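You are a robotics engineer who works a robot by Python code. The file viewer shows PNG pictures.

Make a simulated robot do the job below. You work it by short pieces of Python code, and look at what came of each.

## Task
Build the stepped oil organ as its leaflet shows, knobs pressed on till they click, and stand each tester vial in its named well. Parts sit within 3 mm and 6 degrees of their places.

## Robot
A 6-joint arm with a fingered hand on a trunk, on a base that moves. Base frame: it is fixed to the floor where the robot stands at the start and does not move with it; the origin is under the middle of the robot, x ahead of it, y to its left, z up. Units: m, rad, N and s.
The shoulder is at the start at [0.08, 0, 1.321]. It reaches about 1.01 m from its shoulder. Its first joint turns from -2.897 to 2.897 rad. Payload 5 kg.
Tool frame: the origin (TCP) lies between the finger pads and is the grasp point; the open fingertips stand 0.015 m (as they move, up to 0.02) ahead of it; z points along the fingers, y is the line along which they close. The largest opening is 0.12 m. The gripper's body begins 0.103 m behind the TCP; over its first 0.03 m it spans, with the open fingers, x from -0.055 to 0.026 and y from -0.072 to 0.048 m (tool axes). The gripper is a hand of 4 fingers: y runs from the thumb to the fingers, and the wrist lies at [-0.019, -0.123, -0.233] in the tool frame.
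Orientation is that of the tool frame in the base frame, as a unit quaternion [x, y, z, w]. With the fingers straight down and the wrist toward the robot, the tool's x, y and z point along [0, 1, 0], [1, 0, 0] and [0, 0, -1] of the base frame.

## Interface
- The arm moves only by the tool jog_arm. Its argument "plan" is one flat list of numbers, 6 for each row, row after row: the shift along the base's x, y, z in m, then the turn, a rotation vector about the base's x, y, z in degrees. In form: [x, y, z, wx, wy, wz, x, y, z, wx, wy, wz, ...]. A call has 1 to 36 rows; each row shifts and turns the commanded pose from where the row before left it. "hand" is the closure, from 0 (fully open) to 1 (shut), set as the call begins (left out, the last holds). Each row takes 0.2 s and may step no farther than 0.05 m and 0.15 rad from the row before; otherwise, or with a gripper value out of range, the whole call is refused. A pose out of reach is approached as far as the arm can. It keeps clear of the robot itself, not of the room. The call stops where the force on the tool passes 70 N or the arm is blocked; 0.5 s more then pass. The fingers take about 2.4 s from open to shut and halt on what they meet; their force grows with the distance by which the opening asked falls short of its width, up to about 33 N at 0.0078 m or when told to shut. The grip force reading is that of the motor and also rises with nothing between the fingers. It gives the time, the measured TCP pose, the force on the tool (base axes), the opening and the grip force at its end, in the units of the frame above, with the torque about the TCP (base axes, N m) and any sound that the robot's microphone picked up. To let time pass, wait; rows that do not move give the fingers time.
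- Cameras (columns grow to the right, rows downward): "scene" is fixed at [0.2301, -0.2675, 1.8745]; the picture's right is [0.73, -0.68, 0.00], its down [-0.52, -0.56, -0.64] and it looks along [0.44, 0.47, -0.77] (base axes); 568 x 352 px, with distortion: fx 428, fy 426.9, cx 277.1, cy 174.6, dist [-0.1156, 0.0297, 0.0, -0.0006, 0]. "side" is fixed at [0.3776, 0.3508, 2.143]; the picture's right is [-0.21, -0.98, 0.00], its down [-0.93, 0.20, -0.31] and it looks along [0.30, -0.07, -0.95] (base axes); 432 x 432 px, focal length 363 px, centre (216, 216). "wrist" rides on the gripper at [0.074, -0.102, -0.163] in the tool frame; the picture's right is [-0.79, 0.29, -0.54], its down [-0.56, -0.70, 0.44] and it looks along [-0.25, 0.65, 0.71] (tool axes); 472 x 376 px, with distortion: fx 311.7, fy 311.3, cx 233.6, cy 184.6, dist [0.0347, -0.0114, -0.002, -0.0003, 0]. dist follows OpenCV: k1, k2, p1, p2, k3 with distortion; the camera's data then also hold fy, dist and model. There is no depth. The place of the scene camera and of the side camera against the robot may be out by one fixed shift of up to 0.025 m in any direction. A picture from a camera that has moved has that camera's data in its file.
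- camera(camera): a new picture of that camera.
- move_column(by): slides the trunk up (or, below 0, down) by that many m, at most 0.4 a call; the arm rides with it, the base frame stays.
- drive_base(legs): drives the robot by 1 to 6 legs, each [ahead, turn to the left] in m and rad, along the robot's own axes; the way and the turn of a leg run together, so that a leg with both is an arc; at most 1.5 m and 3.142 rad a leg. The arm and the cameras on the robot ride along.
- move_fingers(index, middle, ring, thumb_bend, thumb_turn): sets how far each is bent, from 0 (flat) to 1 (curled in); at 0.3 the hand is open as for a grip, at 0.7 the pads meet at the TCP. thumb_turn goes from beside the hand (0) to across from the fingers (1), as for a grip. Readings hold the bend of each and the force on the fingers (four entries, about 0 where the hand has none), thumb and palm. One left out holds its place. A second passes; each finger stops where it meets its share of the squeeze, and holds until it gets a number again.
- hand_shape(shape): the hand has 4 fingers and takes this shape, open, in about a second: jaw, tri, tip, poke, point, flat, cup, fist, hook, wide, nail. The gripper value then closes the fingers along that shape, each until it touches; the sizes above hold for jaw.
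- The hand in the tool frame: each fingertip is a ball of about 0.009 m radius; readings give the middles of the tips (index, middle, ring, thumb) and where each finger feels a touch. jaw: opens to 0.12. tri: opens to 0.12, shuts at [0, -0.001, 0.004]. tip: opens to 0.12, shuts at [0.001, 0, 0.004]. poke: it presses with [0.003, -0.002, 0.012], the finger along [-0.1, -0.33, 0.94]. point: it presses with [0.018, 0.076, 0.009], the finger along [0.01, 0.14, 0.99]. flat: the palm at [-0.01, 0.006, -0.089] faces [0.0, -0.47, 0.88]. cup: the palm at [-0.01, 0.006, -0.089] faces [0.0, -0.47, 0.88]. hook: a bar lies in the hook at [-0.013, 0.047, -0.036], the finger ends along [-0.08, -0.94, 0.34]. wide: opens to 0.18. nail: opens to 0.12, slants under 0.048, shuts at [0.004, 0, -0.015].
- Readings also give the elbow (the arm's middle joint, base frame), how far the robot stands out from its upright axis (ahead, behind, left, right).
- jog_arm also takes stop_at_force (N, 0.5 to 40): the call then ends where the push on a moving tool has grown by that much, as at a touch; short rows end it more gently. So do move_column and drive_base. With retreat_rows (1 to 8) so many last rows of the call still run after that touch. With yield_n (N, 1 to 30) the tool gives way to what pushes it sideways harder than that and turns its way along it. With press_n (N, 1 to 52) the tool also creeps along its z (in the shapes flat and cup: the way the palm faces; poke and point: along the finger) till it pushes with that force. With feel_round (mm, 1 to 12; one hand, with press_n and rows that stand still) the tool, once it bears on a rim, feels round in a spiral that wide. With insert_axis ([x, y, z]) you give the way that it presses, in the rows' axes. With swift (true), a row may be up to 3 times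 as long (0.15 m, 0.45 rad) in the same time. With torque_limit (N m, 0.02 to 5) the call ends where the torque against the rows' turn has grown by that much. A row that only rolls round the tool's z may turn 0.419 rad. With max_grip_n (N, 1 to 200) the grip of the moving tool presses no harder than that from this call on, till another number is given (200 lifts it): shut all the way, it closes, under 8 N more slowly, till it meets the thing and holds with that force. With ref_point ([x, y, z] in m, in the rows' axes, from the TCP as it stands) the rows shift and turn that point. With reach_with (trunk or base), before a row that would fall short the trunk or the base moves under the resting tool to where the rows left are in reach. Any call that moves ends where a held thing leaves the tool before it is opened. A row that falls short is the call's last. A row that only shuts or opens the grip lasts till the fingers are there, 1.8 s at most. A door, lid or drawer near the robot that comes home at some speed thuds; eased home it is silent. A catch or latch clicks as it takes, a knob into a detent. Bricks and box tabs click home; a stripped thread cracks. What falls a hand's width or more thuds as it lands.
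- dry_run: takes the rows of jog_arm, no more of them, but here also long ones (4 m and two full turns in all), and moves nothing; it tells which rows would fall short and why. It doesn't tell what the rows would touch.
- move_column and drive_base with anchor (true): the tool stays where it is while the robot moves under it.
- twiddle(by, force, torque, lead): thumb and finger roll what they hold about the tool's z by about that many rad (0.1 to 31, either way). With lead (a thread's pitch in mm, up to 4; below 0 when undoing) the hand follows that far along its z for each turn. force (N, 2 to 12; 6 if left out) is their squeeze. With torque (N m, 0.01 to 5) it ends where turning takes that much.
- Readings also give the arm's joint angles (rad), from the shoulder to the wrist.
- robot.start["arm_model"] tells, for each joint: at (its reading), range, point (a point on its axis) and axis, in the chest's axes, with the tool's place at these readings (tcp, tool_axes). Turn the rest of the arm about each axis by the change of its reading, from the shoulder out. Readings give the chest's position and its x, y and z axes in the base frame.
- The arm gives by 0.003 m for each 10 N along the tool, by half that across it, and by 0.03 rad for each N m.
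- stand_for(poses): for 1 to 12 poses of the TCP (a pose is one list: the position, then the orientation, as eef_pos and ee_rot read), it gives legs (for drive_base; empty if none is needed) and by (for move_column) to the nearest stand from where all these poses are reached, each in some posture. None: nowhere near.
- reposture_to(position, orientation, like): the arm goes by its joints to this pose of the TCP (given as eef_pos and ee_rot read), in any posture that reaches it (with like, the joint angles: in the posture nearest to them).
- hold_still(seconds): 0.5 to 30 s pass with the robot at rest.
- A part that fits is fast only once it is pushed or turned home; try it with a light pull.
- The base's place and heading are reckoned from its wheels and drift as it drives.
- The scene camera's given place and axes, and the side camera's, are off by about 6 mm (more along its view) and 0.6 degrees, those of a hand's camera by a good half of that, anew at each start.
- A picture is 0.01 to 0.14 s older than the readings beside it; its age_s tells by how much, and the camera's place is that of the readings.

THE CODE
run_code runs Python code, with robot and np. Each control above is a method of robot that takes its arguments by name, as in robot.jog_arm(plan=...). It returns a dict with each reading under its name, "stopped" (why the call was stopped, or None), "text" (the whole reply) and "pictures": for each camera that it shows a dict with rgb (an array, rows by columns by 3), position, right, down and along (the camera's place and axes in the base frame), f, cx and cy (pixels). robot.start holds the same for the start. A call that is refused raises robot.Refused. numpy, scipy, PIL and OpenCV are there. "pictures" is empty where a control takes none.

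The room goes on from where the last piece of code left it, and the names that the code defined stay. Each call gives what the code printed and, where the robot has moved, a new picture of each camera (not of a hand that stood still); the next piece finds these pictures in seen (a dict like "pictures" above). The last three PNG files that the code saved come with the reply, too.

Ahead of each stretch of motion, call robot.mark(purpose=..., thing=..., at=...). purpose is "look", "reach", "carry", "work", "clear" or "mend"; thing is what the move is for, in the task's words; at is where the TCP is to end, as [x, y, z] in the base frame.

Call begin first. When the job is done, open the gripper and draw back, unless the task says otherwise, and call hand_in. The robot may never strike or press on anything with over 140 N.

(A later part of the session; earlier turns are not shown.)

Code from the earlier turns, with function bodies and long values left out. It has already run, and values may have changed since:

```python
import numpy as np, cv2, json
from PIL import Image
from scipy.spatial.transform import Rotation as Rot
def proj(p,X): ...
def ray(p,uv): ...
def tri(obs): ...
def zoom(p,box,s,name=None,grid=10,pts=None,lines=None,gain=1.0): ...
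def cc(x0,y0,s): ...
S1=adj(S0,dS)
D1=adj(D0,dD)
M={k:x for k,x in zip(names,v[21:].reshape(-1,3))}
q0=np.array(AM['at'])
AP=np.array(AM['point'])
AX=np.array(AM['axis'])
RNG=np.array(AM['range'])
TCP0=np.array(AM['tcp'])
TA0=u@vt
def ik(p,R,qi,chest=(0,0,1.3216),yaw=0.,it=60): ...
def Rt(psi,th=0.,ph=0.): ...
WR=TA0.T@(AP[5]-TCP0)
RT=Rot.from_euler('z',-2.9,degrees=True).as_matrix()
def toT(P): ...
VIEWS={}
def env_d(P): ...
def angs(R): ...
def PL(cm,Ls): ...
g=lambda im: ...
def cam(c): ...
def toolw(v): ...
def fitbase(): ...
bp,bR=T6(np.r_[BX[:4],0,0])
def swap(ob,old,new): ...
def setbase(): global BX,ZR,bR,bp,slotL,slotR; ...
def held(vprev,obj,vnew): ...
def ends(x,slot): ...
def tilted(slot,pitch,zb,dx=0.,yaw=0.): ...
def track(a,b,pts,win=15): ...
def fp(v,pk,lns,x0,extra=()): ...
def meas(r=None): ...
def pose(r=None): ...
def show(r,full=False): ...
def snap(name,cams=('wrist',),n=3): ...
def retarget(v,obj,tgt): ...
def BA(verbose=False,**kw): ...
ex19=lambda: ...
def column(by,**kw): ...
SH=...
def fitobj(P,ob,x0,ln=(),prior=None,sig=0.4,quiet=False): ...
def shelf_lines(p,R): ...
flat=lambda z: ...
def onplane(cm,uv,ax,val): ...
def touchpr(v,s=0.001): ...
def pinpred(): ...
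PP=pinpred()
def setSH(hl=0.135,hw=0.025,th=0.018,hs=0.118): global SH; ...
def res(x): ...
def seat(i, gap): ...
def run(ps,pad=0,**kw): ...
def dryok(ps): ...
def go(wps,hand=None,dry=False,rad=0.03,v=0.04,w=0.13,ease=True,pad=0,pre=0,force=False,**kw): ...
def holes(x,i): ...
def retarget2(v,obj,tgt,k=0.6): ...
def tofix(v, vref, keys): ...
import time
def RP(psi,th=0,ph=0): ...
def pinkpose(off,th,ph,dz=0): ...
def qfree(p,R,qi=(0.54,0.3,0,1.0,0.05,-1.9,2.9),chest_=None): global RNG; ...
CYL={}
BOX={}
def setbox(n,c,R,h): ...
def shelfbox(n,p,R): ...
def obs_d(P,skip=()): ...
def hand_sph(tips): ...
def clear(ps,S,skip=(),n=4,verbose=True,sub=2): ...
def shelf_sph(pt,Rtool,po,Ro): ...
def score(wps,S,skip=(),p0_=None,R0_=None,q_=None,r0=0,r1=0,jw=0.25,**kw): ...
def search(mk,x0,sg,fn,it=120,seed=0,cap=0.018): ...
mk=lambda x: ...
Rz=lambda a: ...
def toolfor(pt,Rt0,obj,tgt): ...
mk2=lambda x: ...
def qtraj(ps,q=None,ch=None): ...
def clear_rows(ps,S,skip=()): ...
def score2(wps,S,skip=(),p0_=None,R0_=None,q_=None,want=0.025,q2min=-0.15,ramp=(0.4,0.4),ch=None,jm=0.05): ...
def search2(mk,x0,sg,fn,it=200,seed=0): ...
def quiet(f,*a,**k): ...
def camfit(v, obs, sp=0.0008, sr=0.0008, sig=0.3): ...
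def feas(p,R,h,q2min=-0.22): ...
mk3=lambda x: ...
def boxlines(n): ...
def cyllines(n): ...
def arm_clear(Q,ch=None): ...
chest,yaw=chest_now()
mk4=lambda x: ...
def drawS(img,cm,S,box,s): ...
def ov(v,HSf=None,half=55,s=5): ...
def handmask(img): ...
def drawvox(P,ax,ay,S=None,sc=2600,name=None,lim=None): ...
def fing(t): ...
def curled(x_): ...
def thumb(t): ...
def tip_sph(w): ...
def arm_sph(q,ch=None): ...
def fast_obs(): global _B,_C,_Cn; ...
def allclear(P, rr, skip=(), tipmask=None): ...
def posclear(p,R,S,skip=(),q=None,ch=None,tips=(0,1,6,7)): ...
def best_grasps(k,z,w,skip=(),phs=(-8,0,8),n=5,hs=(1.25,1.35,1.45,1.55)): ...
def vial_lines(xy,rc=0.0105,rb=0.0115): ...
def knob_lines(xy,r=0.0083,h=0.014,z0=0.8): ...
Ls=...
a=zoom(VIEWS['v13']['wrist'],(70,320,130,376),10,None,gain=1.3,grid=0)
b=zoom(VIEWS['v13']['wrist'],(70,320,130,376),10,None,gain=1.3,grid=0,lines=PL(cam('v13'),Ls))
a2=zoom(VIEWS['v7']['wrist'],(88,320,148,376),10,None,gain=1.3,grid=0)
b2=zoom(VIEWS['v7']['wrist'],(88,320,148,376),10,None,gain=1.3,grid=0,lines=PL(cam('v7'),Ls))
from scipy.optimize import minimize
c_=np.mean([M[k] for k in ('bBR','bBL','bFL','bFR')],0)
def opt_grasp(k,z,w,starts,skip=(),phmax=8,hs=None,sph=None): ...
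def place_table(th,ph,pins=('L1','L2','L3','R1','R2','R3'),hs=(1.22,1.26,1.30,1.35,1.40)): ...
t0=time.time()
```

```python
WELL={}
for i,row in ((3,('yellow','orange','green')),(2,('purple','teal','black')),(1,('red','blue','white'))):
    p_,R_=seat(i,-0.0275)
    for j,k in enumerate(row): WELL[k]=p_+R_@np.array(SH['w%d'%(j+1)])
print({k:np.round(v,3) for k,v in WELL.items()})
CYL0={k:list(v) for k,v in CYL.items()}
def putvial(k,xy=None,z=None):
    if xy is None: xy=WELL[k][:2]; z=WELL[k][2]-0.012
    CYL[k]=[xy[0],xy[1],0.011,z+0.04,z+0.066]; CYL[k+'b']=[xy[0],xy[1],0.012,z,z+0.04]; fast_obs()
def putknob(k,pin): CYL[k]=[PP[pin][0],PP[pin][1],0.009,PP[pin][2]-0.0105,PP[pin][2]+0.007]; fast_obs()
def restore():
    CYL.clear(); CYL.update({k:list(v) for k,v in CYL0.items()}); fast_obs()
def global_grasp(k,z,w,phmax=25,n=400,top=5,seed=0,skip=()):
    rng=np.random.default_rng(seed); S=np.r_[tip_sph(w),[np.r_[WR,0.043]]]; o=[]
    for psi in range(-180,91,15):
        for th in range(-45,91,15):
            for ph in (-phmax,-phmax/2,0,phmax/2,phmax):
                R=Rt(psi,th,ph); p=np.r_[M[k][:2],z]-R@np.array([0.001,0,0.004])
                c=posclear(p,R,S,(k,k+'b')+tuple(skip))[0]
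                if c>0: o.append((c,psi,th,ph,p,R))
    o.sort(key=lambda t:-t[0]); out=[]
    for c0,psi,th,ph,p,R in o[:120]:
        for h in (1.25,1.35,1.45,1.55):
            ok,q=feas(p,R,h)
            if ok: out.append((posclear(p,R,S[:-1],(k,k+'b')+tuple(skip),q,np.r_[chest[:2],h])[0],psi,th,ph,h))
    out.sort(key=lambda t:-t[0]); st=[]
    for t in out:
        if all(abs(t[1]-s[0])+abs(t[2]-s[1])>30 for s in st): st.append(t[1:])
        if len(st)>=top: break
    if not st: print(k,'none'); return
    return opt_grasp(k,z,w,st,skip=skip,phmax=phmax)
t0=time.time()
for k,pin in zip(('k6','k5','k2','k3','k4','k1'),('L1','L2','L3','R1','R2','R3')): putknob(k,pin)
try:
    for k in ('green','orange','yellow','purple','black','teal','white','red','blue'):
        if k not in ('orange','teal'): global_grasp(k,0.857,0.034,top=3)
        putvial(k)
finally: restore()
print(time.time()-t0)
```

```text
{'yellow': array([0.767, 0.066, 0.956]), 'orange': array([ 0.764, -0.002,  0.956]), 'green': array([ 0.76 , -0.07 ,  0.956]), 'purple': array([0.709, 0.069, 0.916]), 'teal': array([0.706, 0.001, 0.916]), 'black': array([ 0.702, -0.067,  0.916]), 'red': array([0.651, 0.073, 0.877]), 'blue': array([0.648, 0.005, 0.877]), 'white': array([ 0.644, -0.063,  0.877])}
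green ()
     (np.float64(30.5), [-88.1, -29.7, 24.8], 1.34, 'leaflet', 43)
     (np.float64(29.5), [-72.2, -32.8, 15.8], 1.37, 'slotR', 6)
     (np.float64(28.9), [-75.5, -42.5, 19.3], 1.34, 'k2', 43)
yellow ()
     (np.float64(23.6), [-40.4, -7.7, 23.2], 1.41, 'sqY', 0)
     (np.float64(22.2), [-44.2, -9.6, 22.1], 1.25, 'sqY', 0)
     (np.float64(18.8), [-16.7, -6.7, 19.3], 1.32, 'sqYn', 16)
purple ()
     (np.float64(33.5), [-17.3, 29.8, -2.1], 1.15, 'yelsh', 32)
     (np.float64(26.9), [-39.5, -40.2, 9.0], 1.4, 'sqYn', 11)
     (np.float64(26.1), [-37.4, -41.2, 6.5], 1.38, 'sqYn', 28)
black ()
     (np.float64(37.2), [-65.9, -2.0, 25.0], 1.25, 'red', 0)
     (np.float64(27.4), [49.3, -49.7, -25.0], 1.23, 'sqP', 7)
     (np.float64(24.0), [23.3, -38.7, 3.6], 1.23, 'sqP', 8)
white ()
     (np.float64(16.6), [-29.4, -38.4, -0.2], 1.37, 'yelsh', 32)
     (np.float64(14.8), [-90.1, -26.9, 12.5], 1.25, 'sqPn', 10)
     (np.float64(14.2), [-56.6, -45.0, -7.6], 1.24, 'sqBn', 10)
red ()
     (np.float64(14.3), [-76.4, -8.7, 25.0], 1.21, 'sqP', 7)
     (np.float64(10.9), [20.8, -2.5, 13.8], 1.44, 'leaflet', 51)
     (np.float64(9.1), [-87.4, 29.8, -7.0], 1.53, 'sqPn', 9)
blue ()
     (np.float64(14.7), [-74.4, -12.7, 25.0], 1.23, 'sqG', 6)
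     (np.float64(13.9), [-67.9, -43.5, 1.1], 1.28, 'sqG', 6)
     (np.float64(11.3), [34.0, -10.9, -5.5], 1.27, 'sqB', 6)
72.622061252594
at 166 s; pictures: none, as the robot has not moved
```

```python
IDX=[0,1,3,4,5,6]
def rotv(a,t):
    a=a/np.linalg.norm(a); K=np.array([[0,-a[2],a[1]],[a[2],0,-a[0]],[-a[1],a[0],0]])
    return np.eye(3)+np.sin(t)[:,None,None]*K+(1-np.cos(t))[:,None,None]*(K@K)
def fkv(Q6,h):
    N=len(Q6); R=np.tile(Rot.from_rotvec([0,0,yaw]).as_matrix(),(N,1,1)); t=np.tile(np.r_[chest[:2],h],(N,1)); pts={};axs={}
    for j,i in enumerate(IDX):
        pts[i]=R@AP[i]+t; axs[i]=R@AX[i]
        Ri=rotv(AX[i],Q6[:,j]-q0[i]); t=t+np.einsum('nij,nj->ni',R,AP[i]-Ri@AP[i]); R=R@Ri
    return R@TCP0+t,R@TA0,pts,axs
ANG=np.arange(6)*np.pi/3
def sphv(Q6,h,S):
    p,R,pts,axs=fkv(Q6,h); P=[p[:,None]+np.einsum('nij,sj->nsi',R,S[:,:3])]; r=[S[:,3]]
    A=[pts[3],pts[4],(pts[3]+pts[4])/2]+[pts[4]*(1-t)+pts[5]*t for t in (0.2,0.35,0.5,0.65,0.8)]+[pts[5]]; r.append([0.075,0.058,0.062,0.048,0.046,0.044,0.042,0.041,0.042])
    a=axs[5]; u=axs[4]; w=np.cross(a,u)
    A+=[pts[5]+s*0.026*a+0.026*(np.cos(t)*u+np.sin(t)*w) for s in (-1,1) for t in ANG]; r.append([0.013]*12)
    return np.concatenate([P[0],np.stack(A,1)],1),np.concatenate(r),p,R
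class Env:
    def __init__(s,S,skip=(),bias=()):
        s.S=S; s.cn=[k for k in CYL if k not in skip]; s.C=np.array([CYL[k] for k in s.cn],float); s.bn=[k for k in BOX if k not in skip]
        s.cs=np.array([BOX[k][0] for k in s.bn]); s.Rs=np.array([BOX[k][1] for k in s.bn]); s.hs=np.array([BOX[k][2] for k in s.bn]); s.nm=s.cn+s.bn+['leaflet','wall','table']
        s.B=np.zeros((len(s.nm),len(S)+21))
        for k,js,b in bias:
            for kk in ([k] if isinstance(k,str) else k):
                if kk in s.nm: s.B[s.nm.index(kk),js]=b
    def D(s,Q6,h):
        X,r,p,R=sphv(Q6,h,s.S); P=X.reshape(-1,3); C=s.C
        a=np.hypot(P[None,:,0]-C[:,0,None],P[None,:,1]-C[:,1,None])-C[:,2,None]; b=np.maximum(P[None,:,2]-C[:,4,None],C[:,3,None]-P[None,:,2])
        D=[np.hypot(np.maximum(a,0),np.maximum(b,0))+np.minimum(np.maximum(a,b),0)]
        q=np.abs((P[None]-s.cs[:,None])@s.Rs)-s.hs[:,None]; D.append(np.sqrt((np.maximum(q,0)**2).sum(2))+np.minimum(q.max(2),0))
        d=env_d(P); D.append(np.array([d[0],d[1]-0.0015,d[2]]))
        return np.vstack(D).reshape(len(s.nm),len(Q6),-1)-r+s.B[:,None,:],p,R
    def rep(s,Q6,h,n=5):
        D,_,_=s.D(Q6,h); m=D.reshape(len(s.nm),-1); o=np.argsort(m.min(1))[:n]
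        return [(round(float(m[i].min())*1000,1),s.nm[i])+tuple(int(v) for v in np.unravel_index(m[i].argmin(),D.shape[1:])) for i in o]
LO=RNG[IDX,0]+0.08; HI=RNG[IDX,1]-0.08; LO[1]=-0.18; LO[2]=0.25
def trajopt(Q,h,env,want=0.025,it=40,wc=1.0,ws=1.0):
    Q=Q.copy(); N=len(Q); n=(N-2)*6
    Wq=np.array([0.3,0.3,0.25,0.1,0.12,0.07])
    def loc(Q):
        D,p,R=env.D(Q,h); d=D.min(0)
        c=wc*40*np.maximum(want-d,0)**2/want
        l=1.5*(np.maximum(LO-Q,0)+np.maximum(Q-HI,0)); sg=0.3*np.maximum(0.4-np.abs(Q[:,4:5]),0)
        return np.c_[c,l,sg],np.c_[p,Q*Wq,0.08*R.reshape(len(Q),9)]
    D1_=np.diff(np.eye(N),axis=0); D2_=np.diff(np.eye(N),2,axis=0); A=np.r_[ws*D1_*np.sqrt(N/25),ws*3*D2_*(N/25)**1.5]; AA=A.T@A
    def cost(c,f): return (c**2).sum()*25/N+((A@f)**2).sum()
    c,f=loc(Q); b=cost(c,f); lam=0.01
    for k in range(it):
        Jc=np.zeros(c.shape+(6,)); Jf=np.zeros(f.shape+(6,))
        for j in range(6):
            Qd=Q.copy(); Qd[:,j]+=1e-4; c2,f2=loc(Qd); Jc[...,j]=(c2-c)/1e-4; Jf[...,j]=(f2-f)/1e-4
        Hh=np.einsum('ab,afi,bfj->aibj',AA,Jf,Jf); g=np.einsum('afi,af->ai',Jf,AA@f)+np.einsum('aci,ac->ai',Jc,c)*25/N
        for a in range(N): Hh[a,:,a,:]+=Jc[a].T@Jc[a]*25/N
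        Hh=Hh[1:-1,:,1:-1,:].reshape(n,n); g=g[1:-1].ravel(); imp=False
        for t in range(7):
            dq=-np.linalg.solve(Hh+lam*np.eye(n),g).reshape(-1,6); m=np.abs(dq).max(); dq*=min(1,0.15/m)
            Qn=Q.copy(); Qn[1:-1]+=dq; c2,f2=loc(Qn); b2=cost(c2,f2)
            if b2<b: imp=b-b2>2e-4*b; Q,c,f,b=Qn,c2,f2,b2; lam=max(lam*0.4,1e-4); break
            lam*=4
        if not imp: break
    return Q,b
def resamp(Q,N,h=None):
    d=np.linalg.norm(np.diff(Q,axis=0)*np.array([0.5,0.5,0.4,0.2,0.25,0.1]),axis=1); s=np.r_[0,np.cumsum(d+1e-9)]
    return np.stack([np.interp(np.linspace(0,s[-1],N),s,Q[:,j]) for j in range(6)],1)
def q6(p,R,h,qi=None):
    if qi is None: q=feas(p,R,h)[1]
    else: q,e=ik(np.array(p),R,np.insert(qi,2,0),np.r_[chest[:2],h],yaw)
    return q[IDX]
def rrt(qa,qb,h,env,cmin,seed=0,maxit=1500,step=0.035):
    rng=np.random.default_rng(seed); W=np.array([0.6,0.6,0.45,0.22,0.27,0.12])
    lo=np.maximum(np.minimum(qa,qb)-np.array([0.5,0.6,0.7,1.0,0.9,1.0]),LO-0.02); hi=np.minimum(np.maximum(qa,qb)+np.array([0.5,0.6,0.7,1.0,0.9,1.0]),HI+0.02); hi[4]=min(hi[4],-0.3)
    T=[([qa],[-1]),([qb],[-1])]
    def ext(t,q,mx):
        A=np.array(t[0]); i=int(np.argmin((((A-q)*W)**2).sum(1))); d=np.linalg.norm((q-A[i])*W); L=min(d,mx); n=max(1,int(np.ceil(L/0.008)))
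        C=A[i]+(q-A[i])*(L/max(d,1e-9))*(np.arange(1,n+1)/n)[:,None]; ok=env.D(C,h)[0].min((0,2))>cmin; m=n if ok.all() else int(np.argmin(ok))
        for j in list(range(3,m-1,4))+([m-1] if m else []): t[0].append(C[j]); t[1].append(i); i=len(t[0])-1
        return m,(m==n and L==d),i
    for k in range(maxit):
        a,b=T[k%2],T[1-k%2]
        q=rng.uniform(lo,hi) if rng.random()<0.4 else np.clip(a[0][rng.integers(max(0,len(a[0])-30) if rng.random()<0.6 else 0,len(a[0]))]+rng.normal(size=6)*0.04/W,lo,hi)
        m,_,i=ext(a,q,0.08)
        if m:
            m2,hit,j=ext(b,a[0][i],0.25)
            if hit:
                def back(t,i):
                    o=[]
                    while i>=0: o.append(t[0][i]); i=t[1][i]
                    return o
                P=back(a,i)[::-1]+back(b,j)[1:]; return np.array(P if k%2==0 else P[::-1])
    return None
def plan(qa,qb,h,env,want=0.025,N=26,vias=None,tries=0,verbose=True,cmin=None):
    inits=[np.array([qa]+list(v)+[qb]) for v in (vias or [[]])]; best=None
    if tries:
        c0=env.D(np.array([qa,qb]),h)[0].min(); cm=min(0.008,c0-0.002) if cmin is None else cmin
        for s in range(tries):
            P=rrt(qa,qb,h,env,cm,seed=s)
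            if P is not None: inits.append(P)
    for P in inits:
        Q,b=trajopt(resamp(P,N if len(P)<8 else N+10),h,env,want,it=30); Q,b=trajopt(resamp(Q,N+10),h,env,want,it=25)
        d=env.D(resamp(Q,100),h)[0].min()
        if verbose: print('   init',len(P),'cost %.4f min %.1f'%(b,d*1000))
        sc=b+max(0.008-d,0)*20
        if best is None or sc<best[0]: best=(sc,Q)
    Q=best[1]
    if verbose: print('  ',env.rep(resamp(Q,100),h))
    return Q
def topose(Q,h,env,pa=None,pb=None,vmax=0.04,wmax=0.13,kc=1.0,vmin=0.008):
    # rows along a joint path; slow where there is little room; ends tied to the exact poses
    from scipy.interpolate import CubicSpline
    Qd=CubicSpline(np.linspace(0,1,len(Q)),Q,bc_type='natural')(np.linspace(0,1,240)); D,p,R=env.D(Qd,h); X,_,_,_=sphv(Qd,h,env.S)
    d=D.min(0); mv=np.linalg.norm(np.diff(X,axis=0),axis=2); dm=np.minimum(d[1:],d[:-1])
    rot=Rot.from_matrix(R[1:]@R[:-1].transpose(0,2,1)).magnitude(); ds=np.linalg.norm(np.diff(p,axis=0),axis=1)
    dt=np.maximum((mv/np.clip(kc*dm,vmin,0.07)).max(1),np.maximum(ds/vmax,rot/wmax))
    from scipy.ndimage import maximum_filter1d,uniform_filter1d
    dt=np.maximum(uniform_filter1d(maximum_filter1d(dt,9),21,mode='nearest'),dt); T=np.r_[0,np.cumsum(dt)]
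    n=int(np.ceil(T[-1]+1.4)); wt=np.ones(n); wt[[0,-1]]=0.5; wt[[1,-2]]=0.8 if n>4 else 1; ts=np.cumsum(wt)/wt.sum()*T[-1]
    u=np.interp(ts,T,np.linspace(0,1,240)); Qr=np.stack([np.interp(u,np.linspace(0,1,240),Qd[:,j]) for j in range(6)],1); pr,Rr,_,_=fkv(Qr,h)
    e0=(np.zeros(3),np.zeros(3)) if pa is None else (pa[0]-p[0],Rot.from_matrix(pa[1]@R[0].T).as_rotvec()); e1=(np.zeros(3),np.zeros(3)) if pb is None else (pb[0]-p[-1],Rot.from_matrix(pb[1]@R[-1].T).as_rotvec())
    return [(pr[i]+e0[0]*(1-u[i])+e1[0]*u[i],Rot.from_rotvec(e0[1]*(1-u[i])+e1[1]*u[i]).as_matrix()@Rr[i]) for i in range(n)]
# trial: way out from k1 to above R3
h=1.26; S=tip_sph(0.028); TIPS=[0,1,6,7]
Rk=Rt(-119.6,-17.5,-5.2); pk=np.r_[M['k1'][:2],0.814+0.012]-Rk@np.array([0.001,0,0.004]); qa=q6(pk,Rk,h)
Rb=Rt(-20,-17.5,-5.2); pb=PP['R3']+[0,0,0.022]-Rb@np.array([0.001,0,0.004]); qb=q6(pb,Rb,h)
env=Env(S,skip=('k1',),bias=[('table',TIPS,0.01),(('pinR3','yelsh'),TIPS,0.005)])
print(env.rep(np.array([qa]),h),env.rep(np.array([qb]),h),qa,qb)
t0=time.time(); Q=plan(qa,qb,h,env,want=0.02,tries=3); print(time.time()-t0)
p_,R_,_,_=fkv(Q,h); d=env.D(Q,h)[0].min((0,2))
for i in range(0,len(Q),2): print(np.round(p_[i],3),angs(R_[i]),round(d[i]*1000,1))
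```

```text
[(-2.5, 'leaflet', 0, 54), (9.4, 'yelsh', 0, 20), (10.1, 'wall', 0, 35), (11.2, 'white', 0, 8), (11.5, 'whiteb', 0, 8)] [(13.0, 'leaflet', 0, 20), (22.1, 'pinR3', 0, 0), (25.3, 'yelsh', 0, 0), (36.8, 'sideR3', 0, 0), (60.7, 'pinR2', 0, 6)] [ 0.8333  1.0414  0.5837 -0.5823 -1.8825  1.387 ] [ 1.1896  0.7803  1.6508  0.0352 -1.8063 -0.5786]
   init 2 cost 2.0241 min -2.5
   init 69 cost 2.0159 min -2.5
   init 66 cost 2.0144 min -2.5
   init 59 cost 2.0174 min -2.5
   [(-2.5, 'leaflet', 0, 54), (9.4, 'yelsh', 0, 20), (10.1, 'wall', 0, 35), (11.2, 'white', 0, 8), (11.5, 'whiteb', 0, 8)]
28.25676465034485
[ 0.833 -0.01   0.83 ] [-119.6  -17.5   -5.2] -2.5
[ 0.844 -0.023  0.825] [-114.24   -8.58    6.28] 16.3
[ 0.856 -0.03   0.838] [-107.12   -2.03   12.56] 19.3
[ 0.864 -0.037  0.851] [-99.76   1.96  16.88] 23.1
[ 0.869 -0.045  0.864] [-92.67   4.28  20.02] 23.0
[ 0.872 -0.054  0.878] [-86.06   5.65  22.25] 18.2
[ 0.872 -0.062  0.893] [-80.05   6.65  23.6 ] 18.8
[ 0.869 -0.071  0.907] [-74.61   7.73  24.44] 21.6
[ 0.864 -0.078  0.921] [-69.72   8.98  25.04] 20.2
[ 0.856 -0.085  0.935] [-65.49  10.45  25.37] 19.0
[ 0.846 -0.092  0.948] [-62.26  12.22  25.09] 20.2
[ 0.833 -0.097  0.962] [-60.35  14.24  23.66] 19.4
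[ 0.819 -0.101  0.976] [-59.28  15.59  21.03] 17.8
[ 0.802 -0.104  0.985] [-57.66  14.55  17.74] 18.4
[ 0.785 -0.107  0.99 ] [-53.88   9.89  14.26] 18.5
[ 0.77  -0.109  0.989] [-47.34   2.35  10.17] 19.0
[ 0.759 -0.112  0.987] [-38.2  -6.1   5. ] 18.5
[ 0.753 -0.116  0.989] [-26.64 -14.06  -1.44] 18.2
at 166 s; pictures: none, as the robot has not moved
```

```python
c=cc(0,0,2.5)
X,e=tri([(cam('v49'),c(985,214)),(cam('v40'),c(973,173)),(cam('v42'),c(1061,101))]); print(X,e,toT(X))
zoom(VIEWS['v49']['wrist'],(300,0,472,130),7,'a.png',gain=1.3)
zoom(VIEWS['v47']['wrist'],(280,0,472,140),6,'b.png',gain=1.3)
for v in VIEWS:
    cm=cam(v); o=[]
    for nm,P in (('R',[0.93,-0.08,1.113]),('L',[0.95,0.28,1.113]),('Lw',[1.03,0.28,1.04])):
        uv=proj(cm,P)[0]; z=(P-cm['position'])@np.array(cm['along'])
        if z>0.05 and 0<uv[0]<472 and 0<uv[1]<376 and not (uv[0]>260 and uv[1]>110 and uv[1]<310) : o.append((nm,int(uv[0]),int(uv[1]),round(cm['position'][2],2)))
    if o: print(v,o)
```

```text
[ 1.0096 -0.1006  1.0299] [array([-0.5, -1. ]), array([-0.4,  0.3]), array([0.9, 0.7])] [ 1.0134 -0.0494  1.0299]
v23 [('R', 120, 134, np.float64(1.07))]
v30 [('R', 104, 131, np.float64(1.02)), ('L', 199, 168, np.float64(1.02))]
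v31 [('R', 110, 133, np.float64(1.02)), ('L', 201, 169, np.float64(1.02))]
v32 [('R', 110, 133, np.float64(1.02)), ('L', 201, 169, np.float64(1.02))]
v33 [('Lw', 414, 79, np.float64(1.15))]
v40 [('R', 469, 41, np.float64(1.12))]
v43 [('R', 453, 37, np.float64(1.13))]
v47 [('R', 401, 76, np.float64(1.15))]
v48 [('R', 449, 79, np.float64(1.14))]
at 166 s; pictures: a.png, b.png
```

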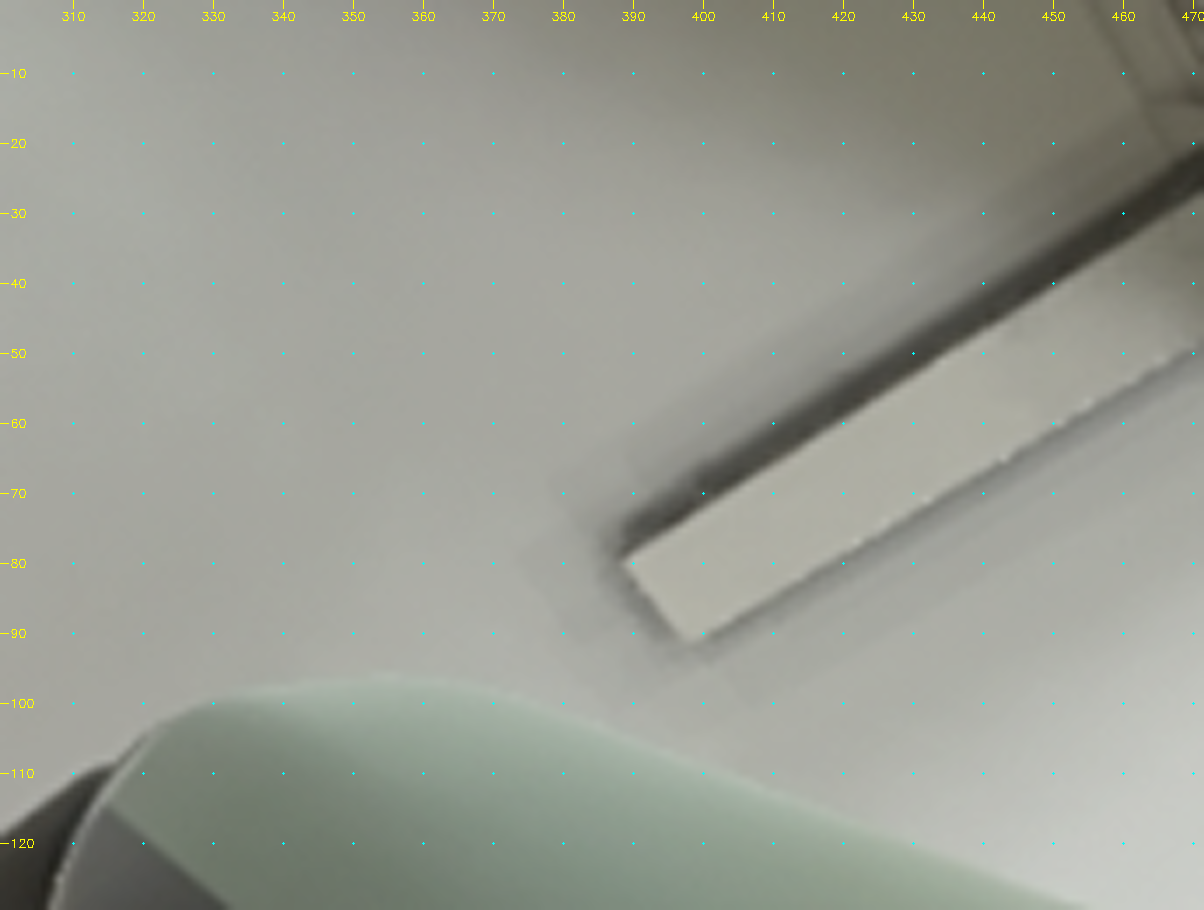

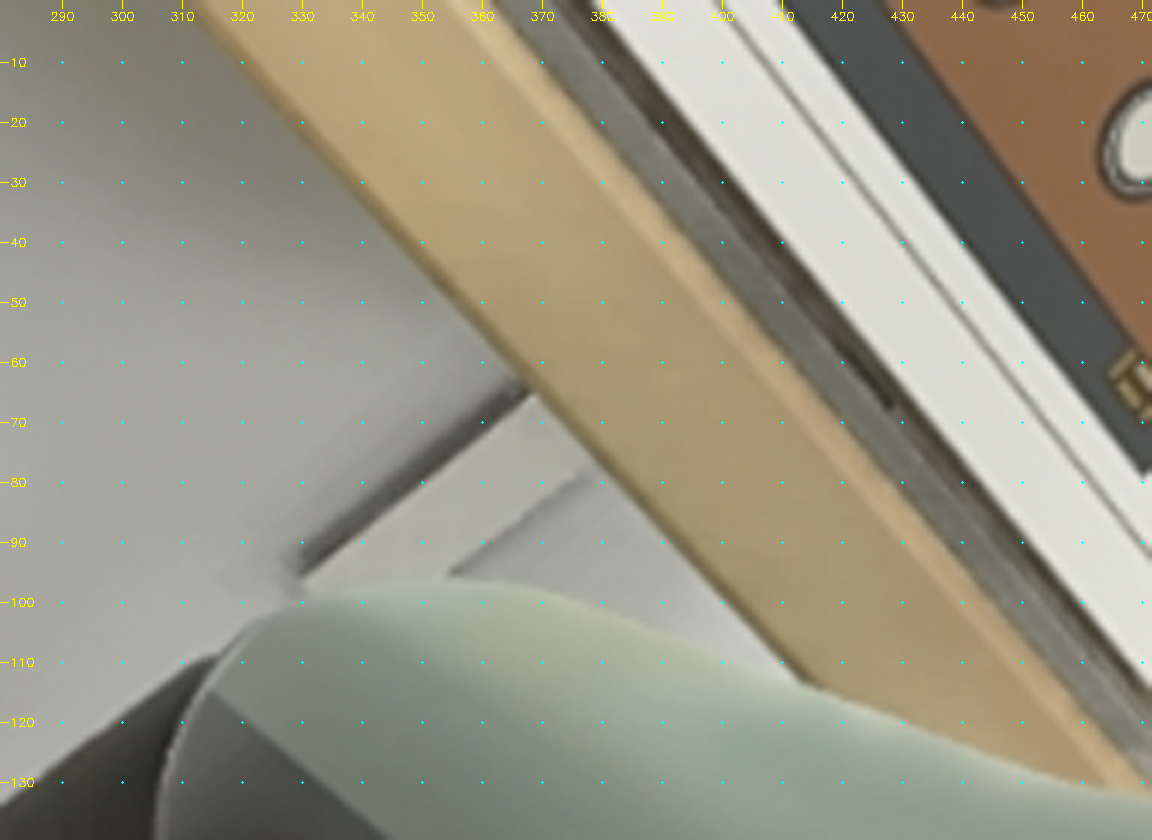

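```python
fromT=lambda P:np.array(P)@RT.T
cor=[fromT([x_,y_,z_]) for z_ in (1.115,) for x_,y_ in ((0.818,-0.087),(0.818,0.389),(1.0185,0.389),(1.0185,-0.087),(0.818,-0.087))]
zoom(VIEWS['v30']['wrist'],(50,70,270,240),5.5,'a.png',gain=1.4,lines=PL(cam('v30'),[cor]))
zoom(VIEWS['v23']['wrist'],(50,70,270,240),5.5,'b.png',gain=1.4)
print(toT(M['lsFL']),toT(M['lsFR']))
```

```text
[0.8192 0.3886 1.1329] [ 0.8181 -0.088   1.1329]
at 166 s; pictures: a.png, b.png
```

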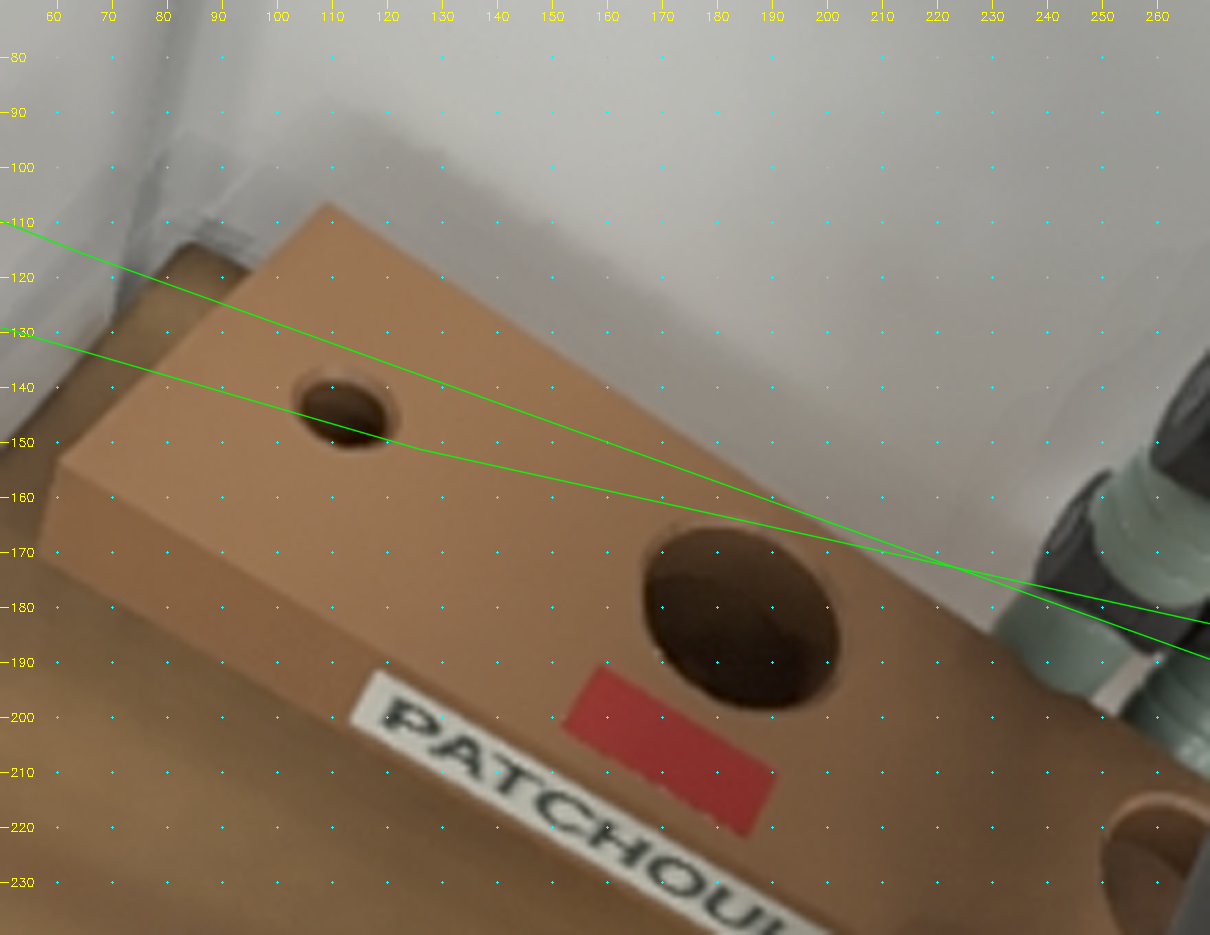

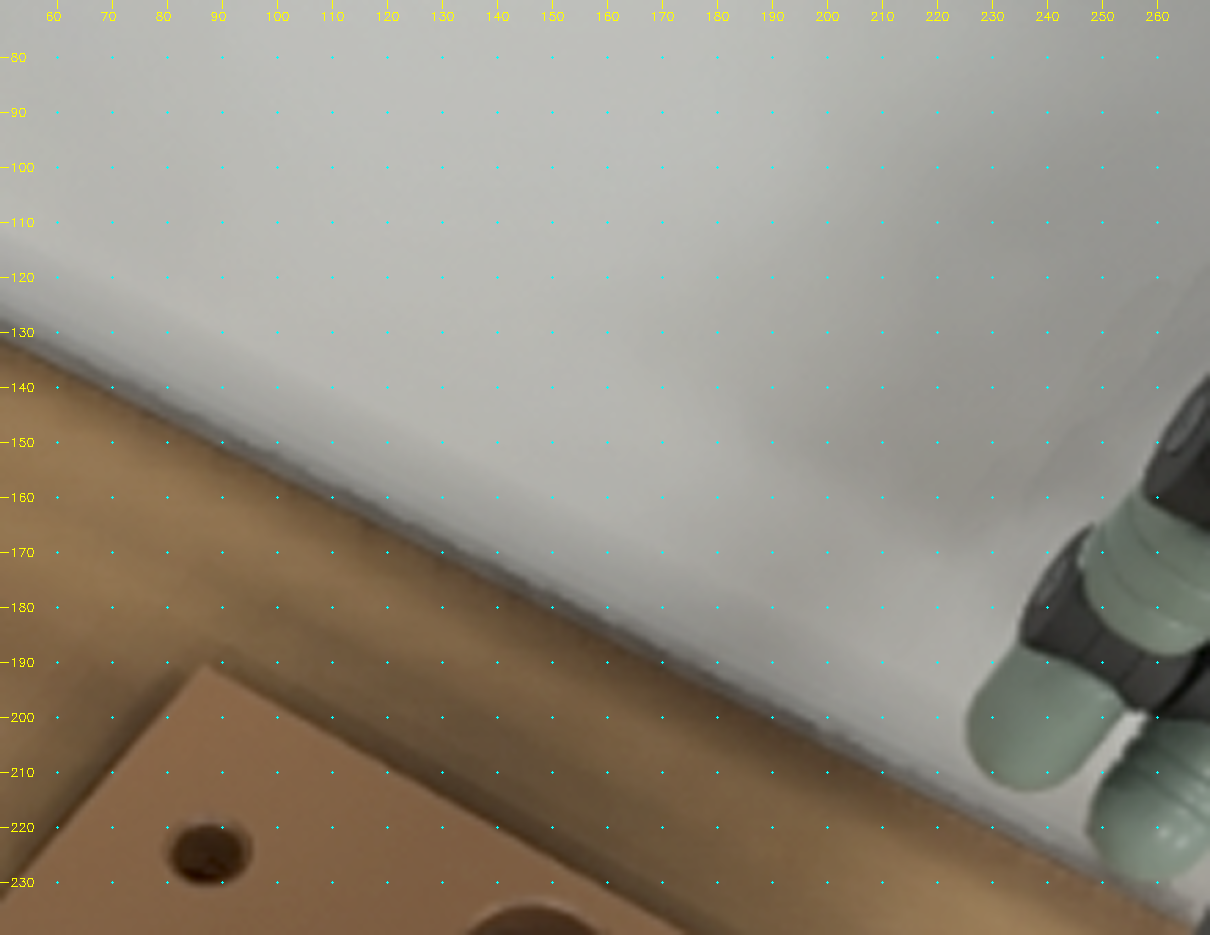

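```python
cb=cc(280,0,6); cm=cam('v47')
for nm,pt in (('low',(215,25)),('low',(800,675)),('top',(455,8)),('top',(1140,790))):
    v=ray(cm,cb(*pt))[0]; o=toT(cm['position']); d=toT(v); print(nm,o+d*(0.8185-o[0])/d[0])
for nm,y_ in (('brR',-0.049),('brL',0.349)):
    setbox(nm,fromT([0.93,y_,1.111]),RT,[0.09,0.01,0.004]); setbox(nm+'w',fromT([1.015,y_,1.072]),RT,[0.005,0.01,0.043])
fast_obs()
p0,R0=pose()
P1=p0+[-0.012,0.01,0.042]; R1=Rt(-6,-4,6)
robot.mark(purpose='clear',thing='yellow shelf',at=[float(v) for v in P1])
r=show(robot.move_fingers(index=0.42,middle=0.42,thumb_bend=0.52)); print(r['bend'],r['fingertips'],r['finger forces'])
assert max(r['finger forces'])<1.5
r=go([(p0+[0,0,0.022],R0,0.012),(P1,R1)],v=0.02)
robot.mark(purpose='reach',thing='brass knob',at=[0.745,0.62,0.818])
r=show(robot.hand_shape(shape='tip')); print(r['bend'],r['fingertips'],r['finger forces'])
snap('v50',('wrist','scene','side'))
zoom(VIEWS['v50']['wrist'],(0,0,472,376),2.5,'c.png',grid=0)
o=ov('v50',lambda t:tip_sph(0.12)); Image.fromarray(np.vstack([np.hstack(o[:2]),np.hstack(o[2:])])).save('a.png')
```

```text
low [0.8185 0.0971 1.1206]
low [0.8185 0.0082 1.1202]
top [0.8185 0.0835 1.1341]
top [ 0.8185 -0.0268  1.1353]
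t 167.4 stop: None p [0.7517 0.0036 0.9576] ang [-3.62 -6.64  0.74] F [-0.2, 0.9, -0.2] T [0.01, -0.02, -0.01] w 0.074 gf 0.0
    mean force : [-0.16, -0.07, -0.08]
[0.42, 0.42, 0.37, 0.48, 1.0] [[0.0076, 0.0508, 0.0048], [-0.0141, 0.0511, 0.0047], [-0.0361, 0.0588, 0.0002], [0.0003, -0.0385, 0.0036]] [0.0, 0.0, 0.0, 0.1, 0.1, 0.0]
rows 4 ikerr 0.0000 maxdq 0.05 limit margin 0.25 min|q6| 1.72 leaflet 0.025 wall 0.206 arm-table 0.184 q [ 1.24  0.44  0.    1.95  0.48 -1.75 -0.59]
t 168.7 stop: None p [0.7396 0.0137 0.9997] ang [-5.77 -4.14  5.52] F [-1.4, 0.8, 0.2] T [0.02, -0.01, -0.01] w 0.0737 gf 0.1
    meas-cmd [ 0.2  1.  -0.6] [-0.09  0.49  0.19]
t 169.6 stop: None p [0.7395 0.0135 1.0002] ang [-5.79 -4.16  5.54] F [-0.3, -0.4, 1.0] T [-0.04, -0.01, 0.04] w 0.1115 gf 0.0
[0.31, 0.9, 0.93, 0.33, 0.98] [[-0.0004, 0.0657, 0.0038], [-0.0124, -0.0044, -0.0495], [-0.0331, -0.0082, -0.0605], [0.0, -0.0696, 0.0035]] [0.0, 0.0, 0.1, 0.0, 0.1, 0.0]
at 170 s; pictures: scene, wrist, side, c.png, a.png
```

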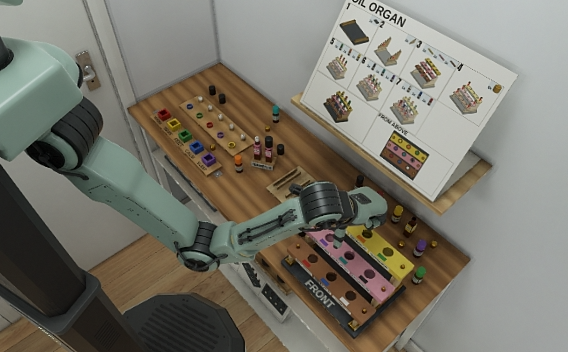

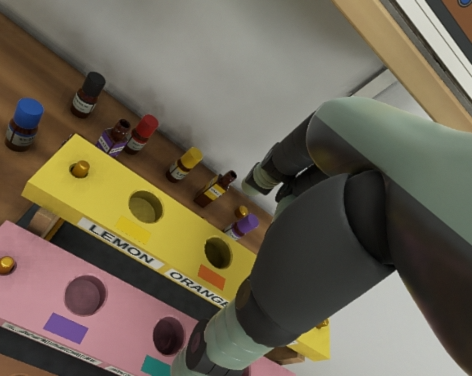

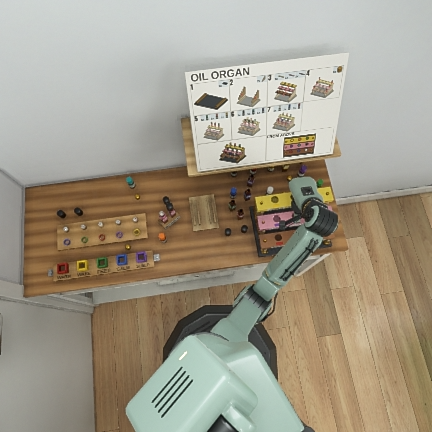

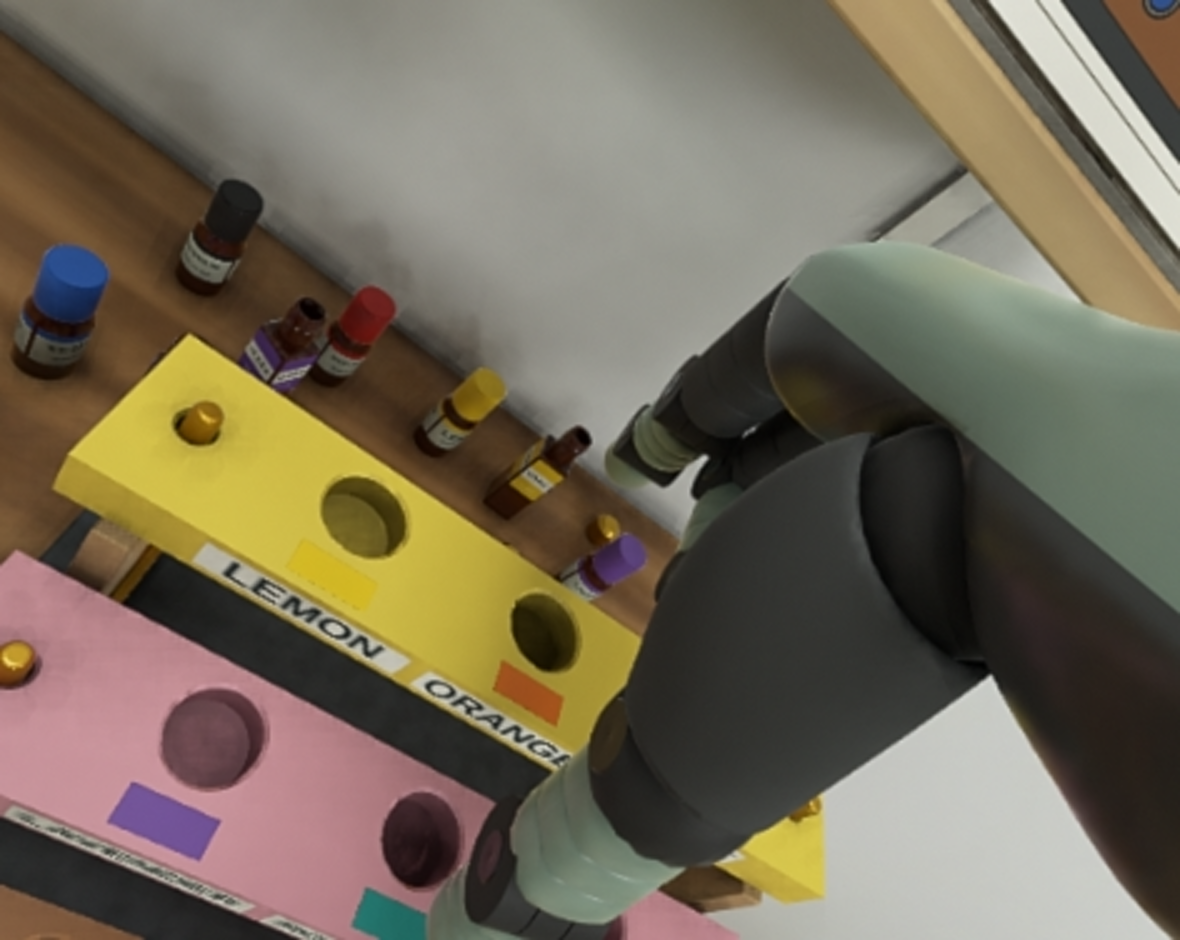

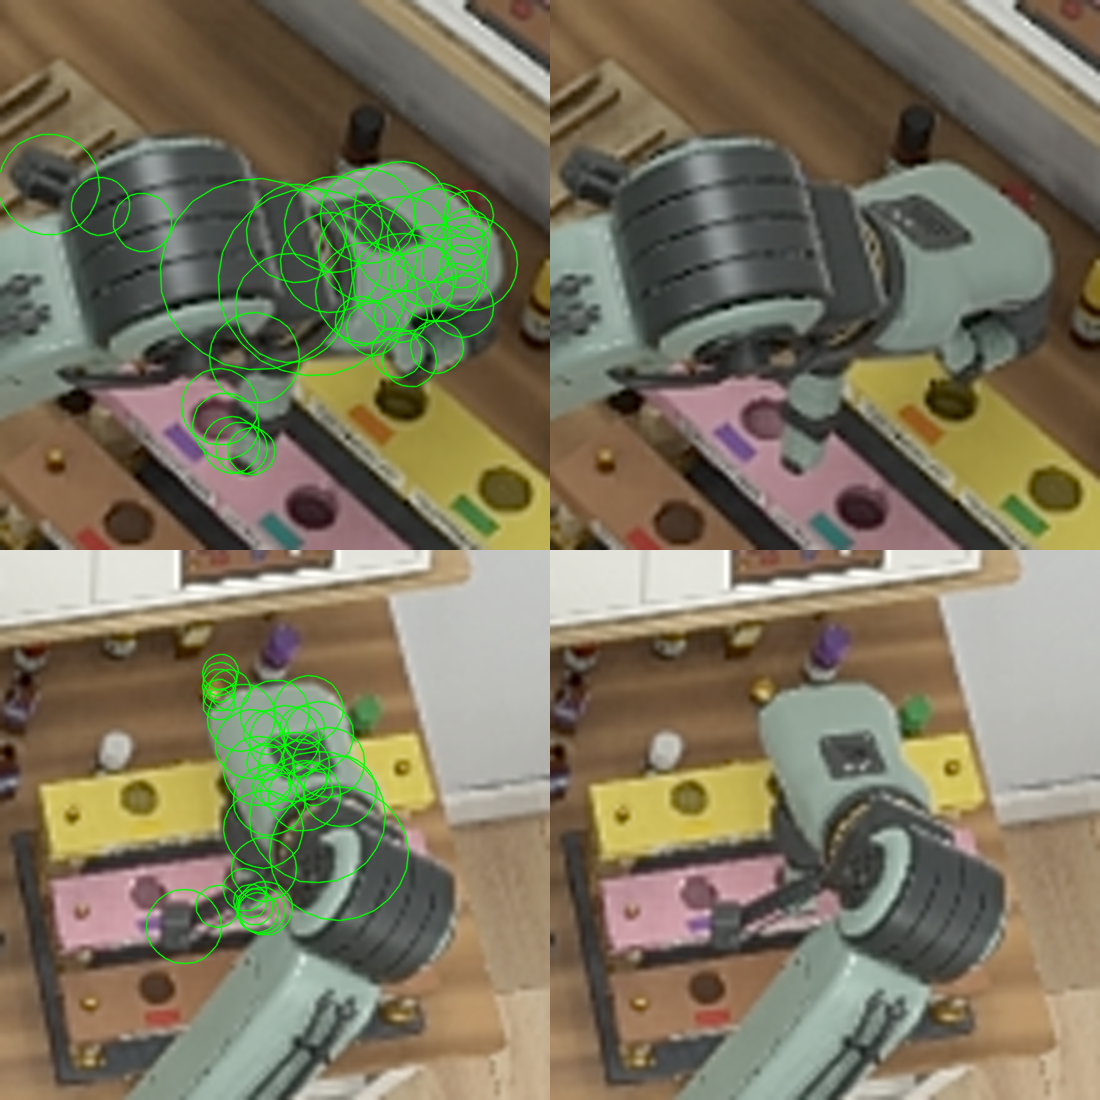

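```python
def intool(v,uv,x_):
    cm=cam(v); p,R=toolw(v); o=(cm['position']-p)@R; d=ray(cm,uv)[0]@R; return np.round(o+d*(x_-o[0])/d[0],4)
c=cc(0,0,2.5)
for nm,pt,x_ in (('midPIP edge',(693,490),-0.013),('midDIP edge',(657,595),-0.013),('idxPIP',(683,372),0.012),('idxDIP',(628,425),0.010),('idx end',(612,482),0.0),('thIP',(490,860),0.011),('thMCP',(608,735),0.013)):
    print(nm,intool('v50',c(*pt),x_))
for v,pts in (('v49',(('idxPIP',(657,380),0.019),('idxDIP',(598,450),0.019),('thIP',(540,730),0.011),('thMCP',(625,695),0.013))),):
    print(VIEWS[v]['r']['fingertips'])
    for nm,pt,x_ in pts: print(nm,intool(v,c(*pt),x_))
V=VIEWS['v50']
zoom(V['scene'],(120,80,290,200),7,'a.png',gain=1.2,lines=PL(S1,cyllines('k6')+cyllines('k5')))
zoom(V['side'],(40,165,190,290),8,'b.png',gain=1.2,lines=PL(D1,cyllines('k6')+cyllines('k5')))
```

```text
midPIP edge [-0.013   0.0513 -0.0133]
midDIP edge [-0.013   0.0147 -0.0095]
idxPIP [ 0.012   0.0657 -0.0339]
idxDIP [ 0.01    0.0663 -0.0048]
idx end [0.     0.0618 0.0154]
thIP [ 0.011  -0.064  -0.0188]
thMCP [ 0.013  -0.0478 -0.0518]
[[0.0091, 0.0376, 0.0062], [-0.014, 0.0379, 0.007], [-0.0361, 0.0588, 0.0002], [-0.0022, -0.0259, 0.006]]
idxPIP [ 0.019   0.0547 -0.0349]
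idxDIP [ 0.019   0.0423 -0.0128]
thIP [ 0.011  -0.0389 -0.0207]
thMCP [ 0.013  -0.0409 -0.0537]
at 170 s; pictures: a.png, b.png
```

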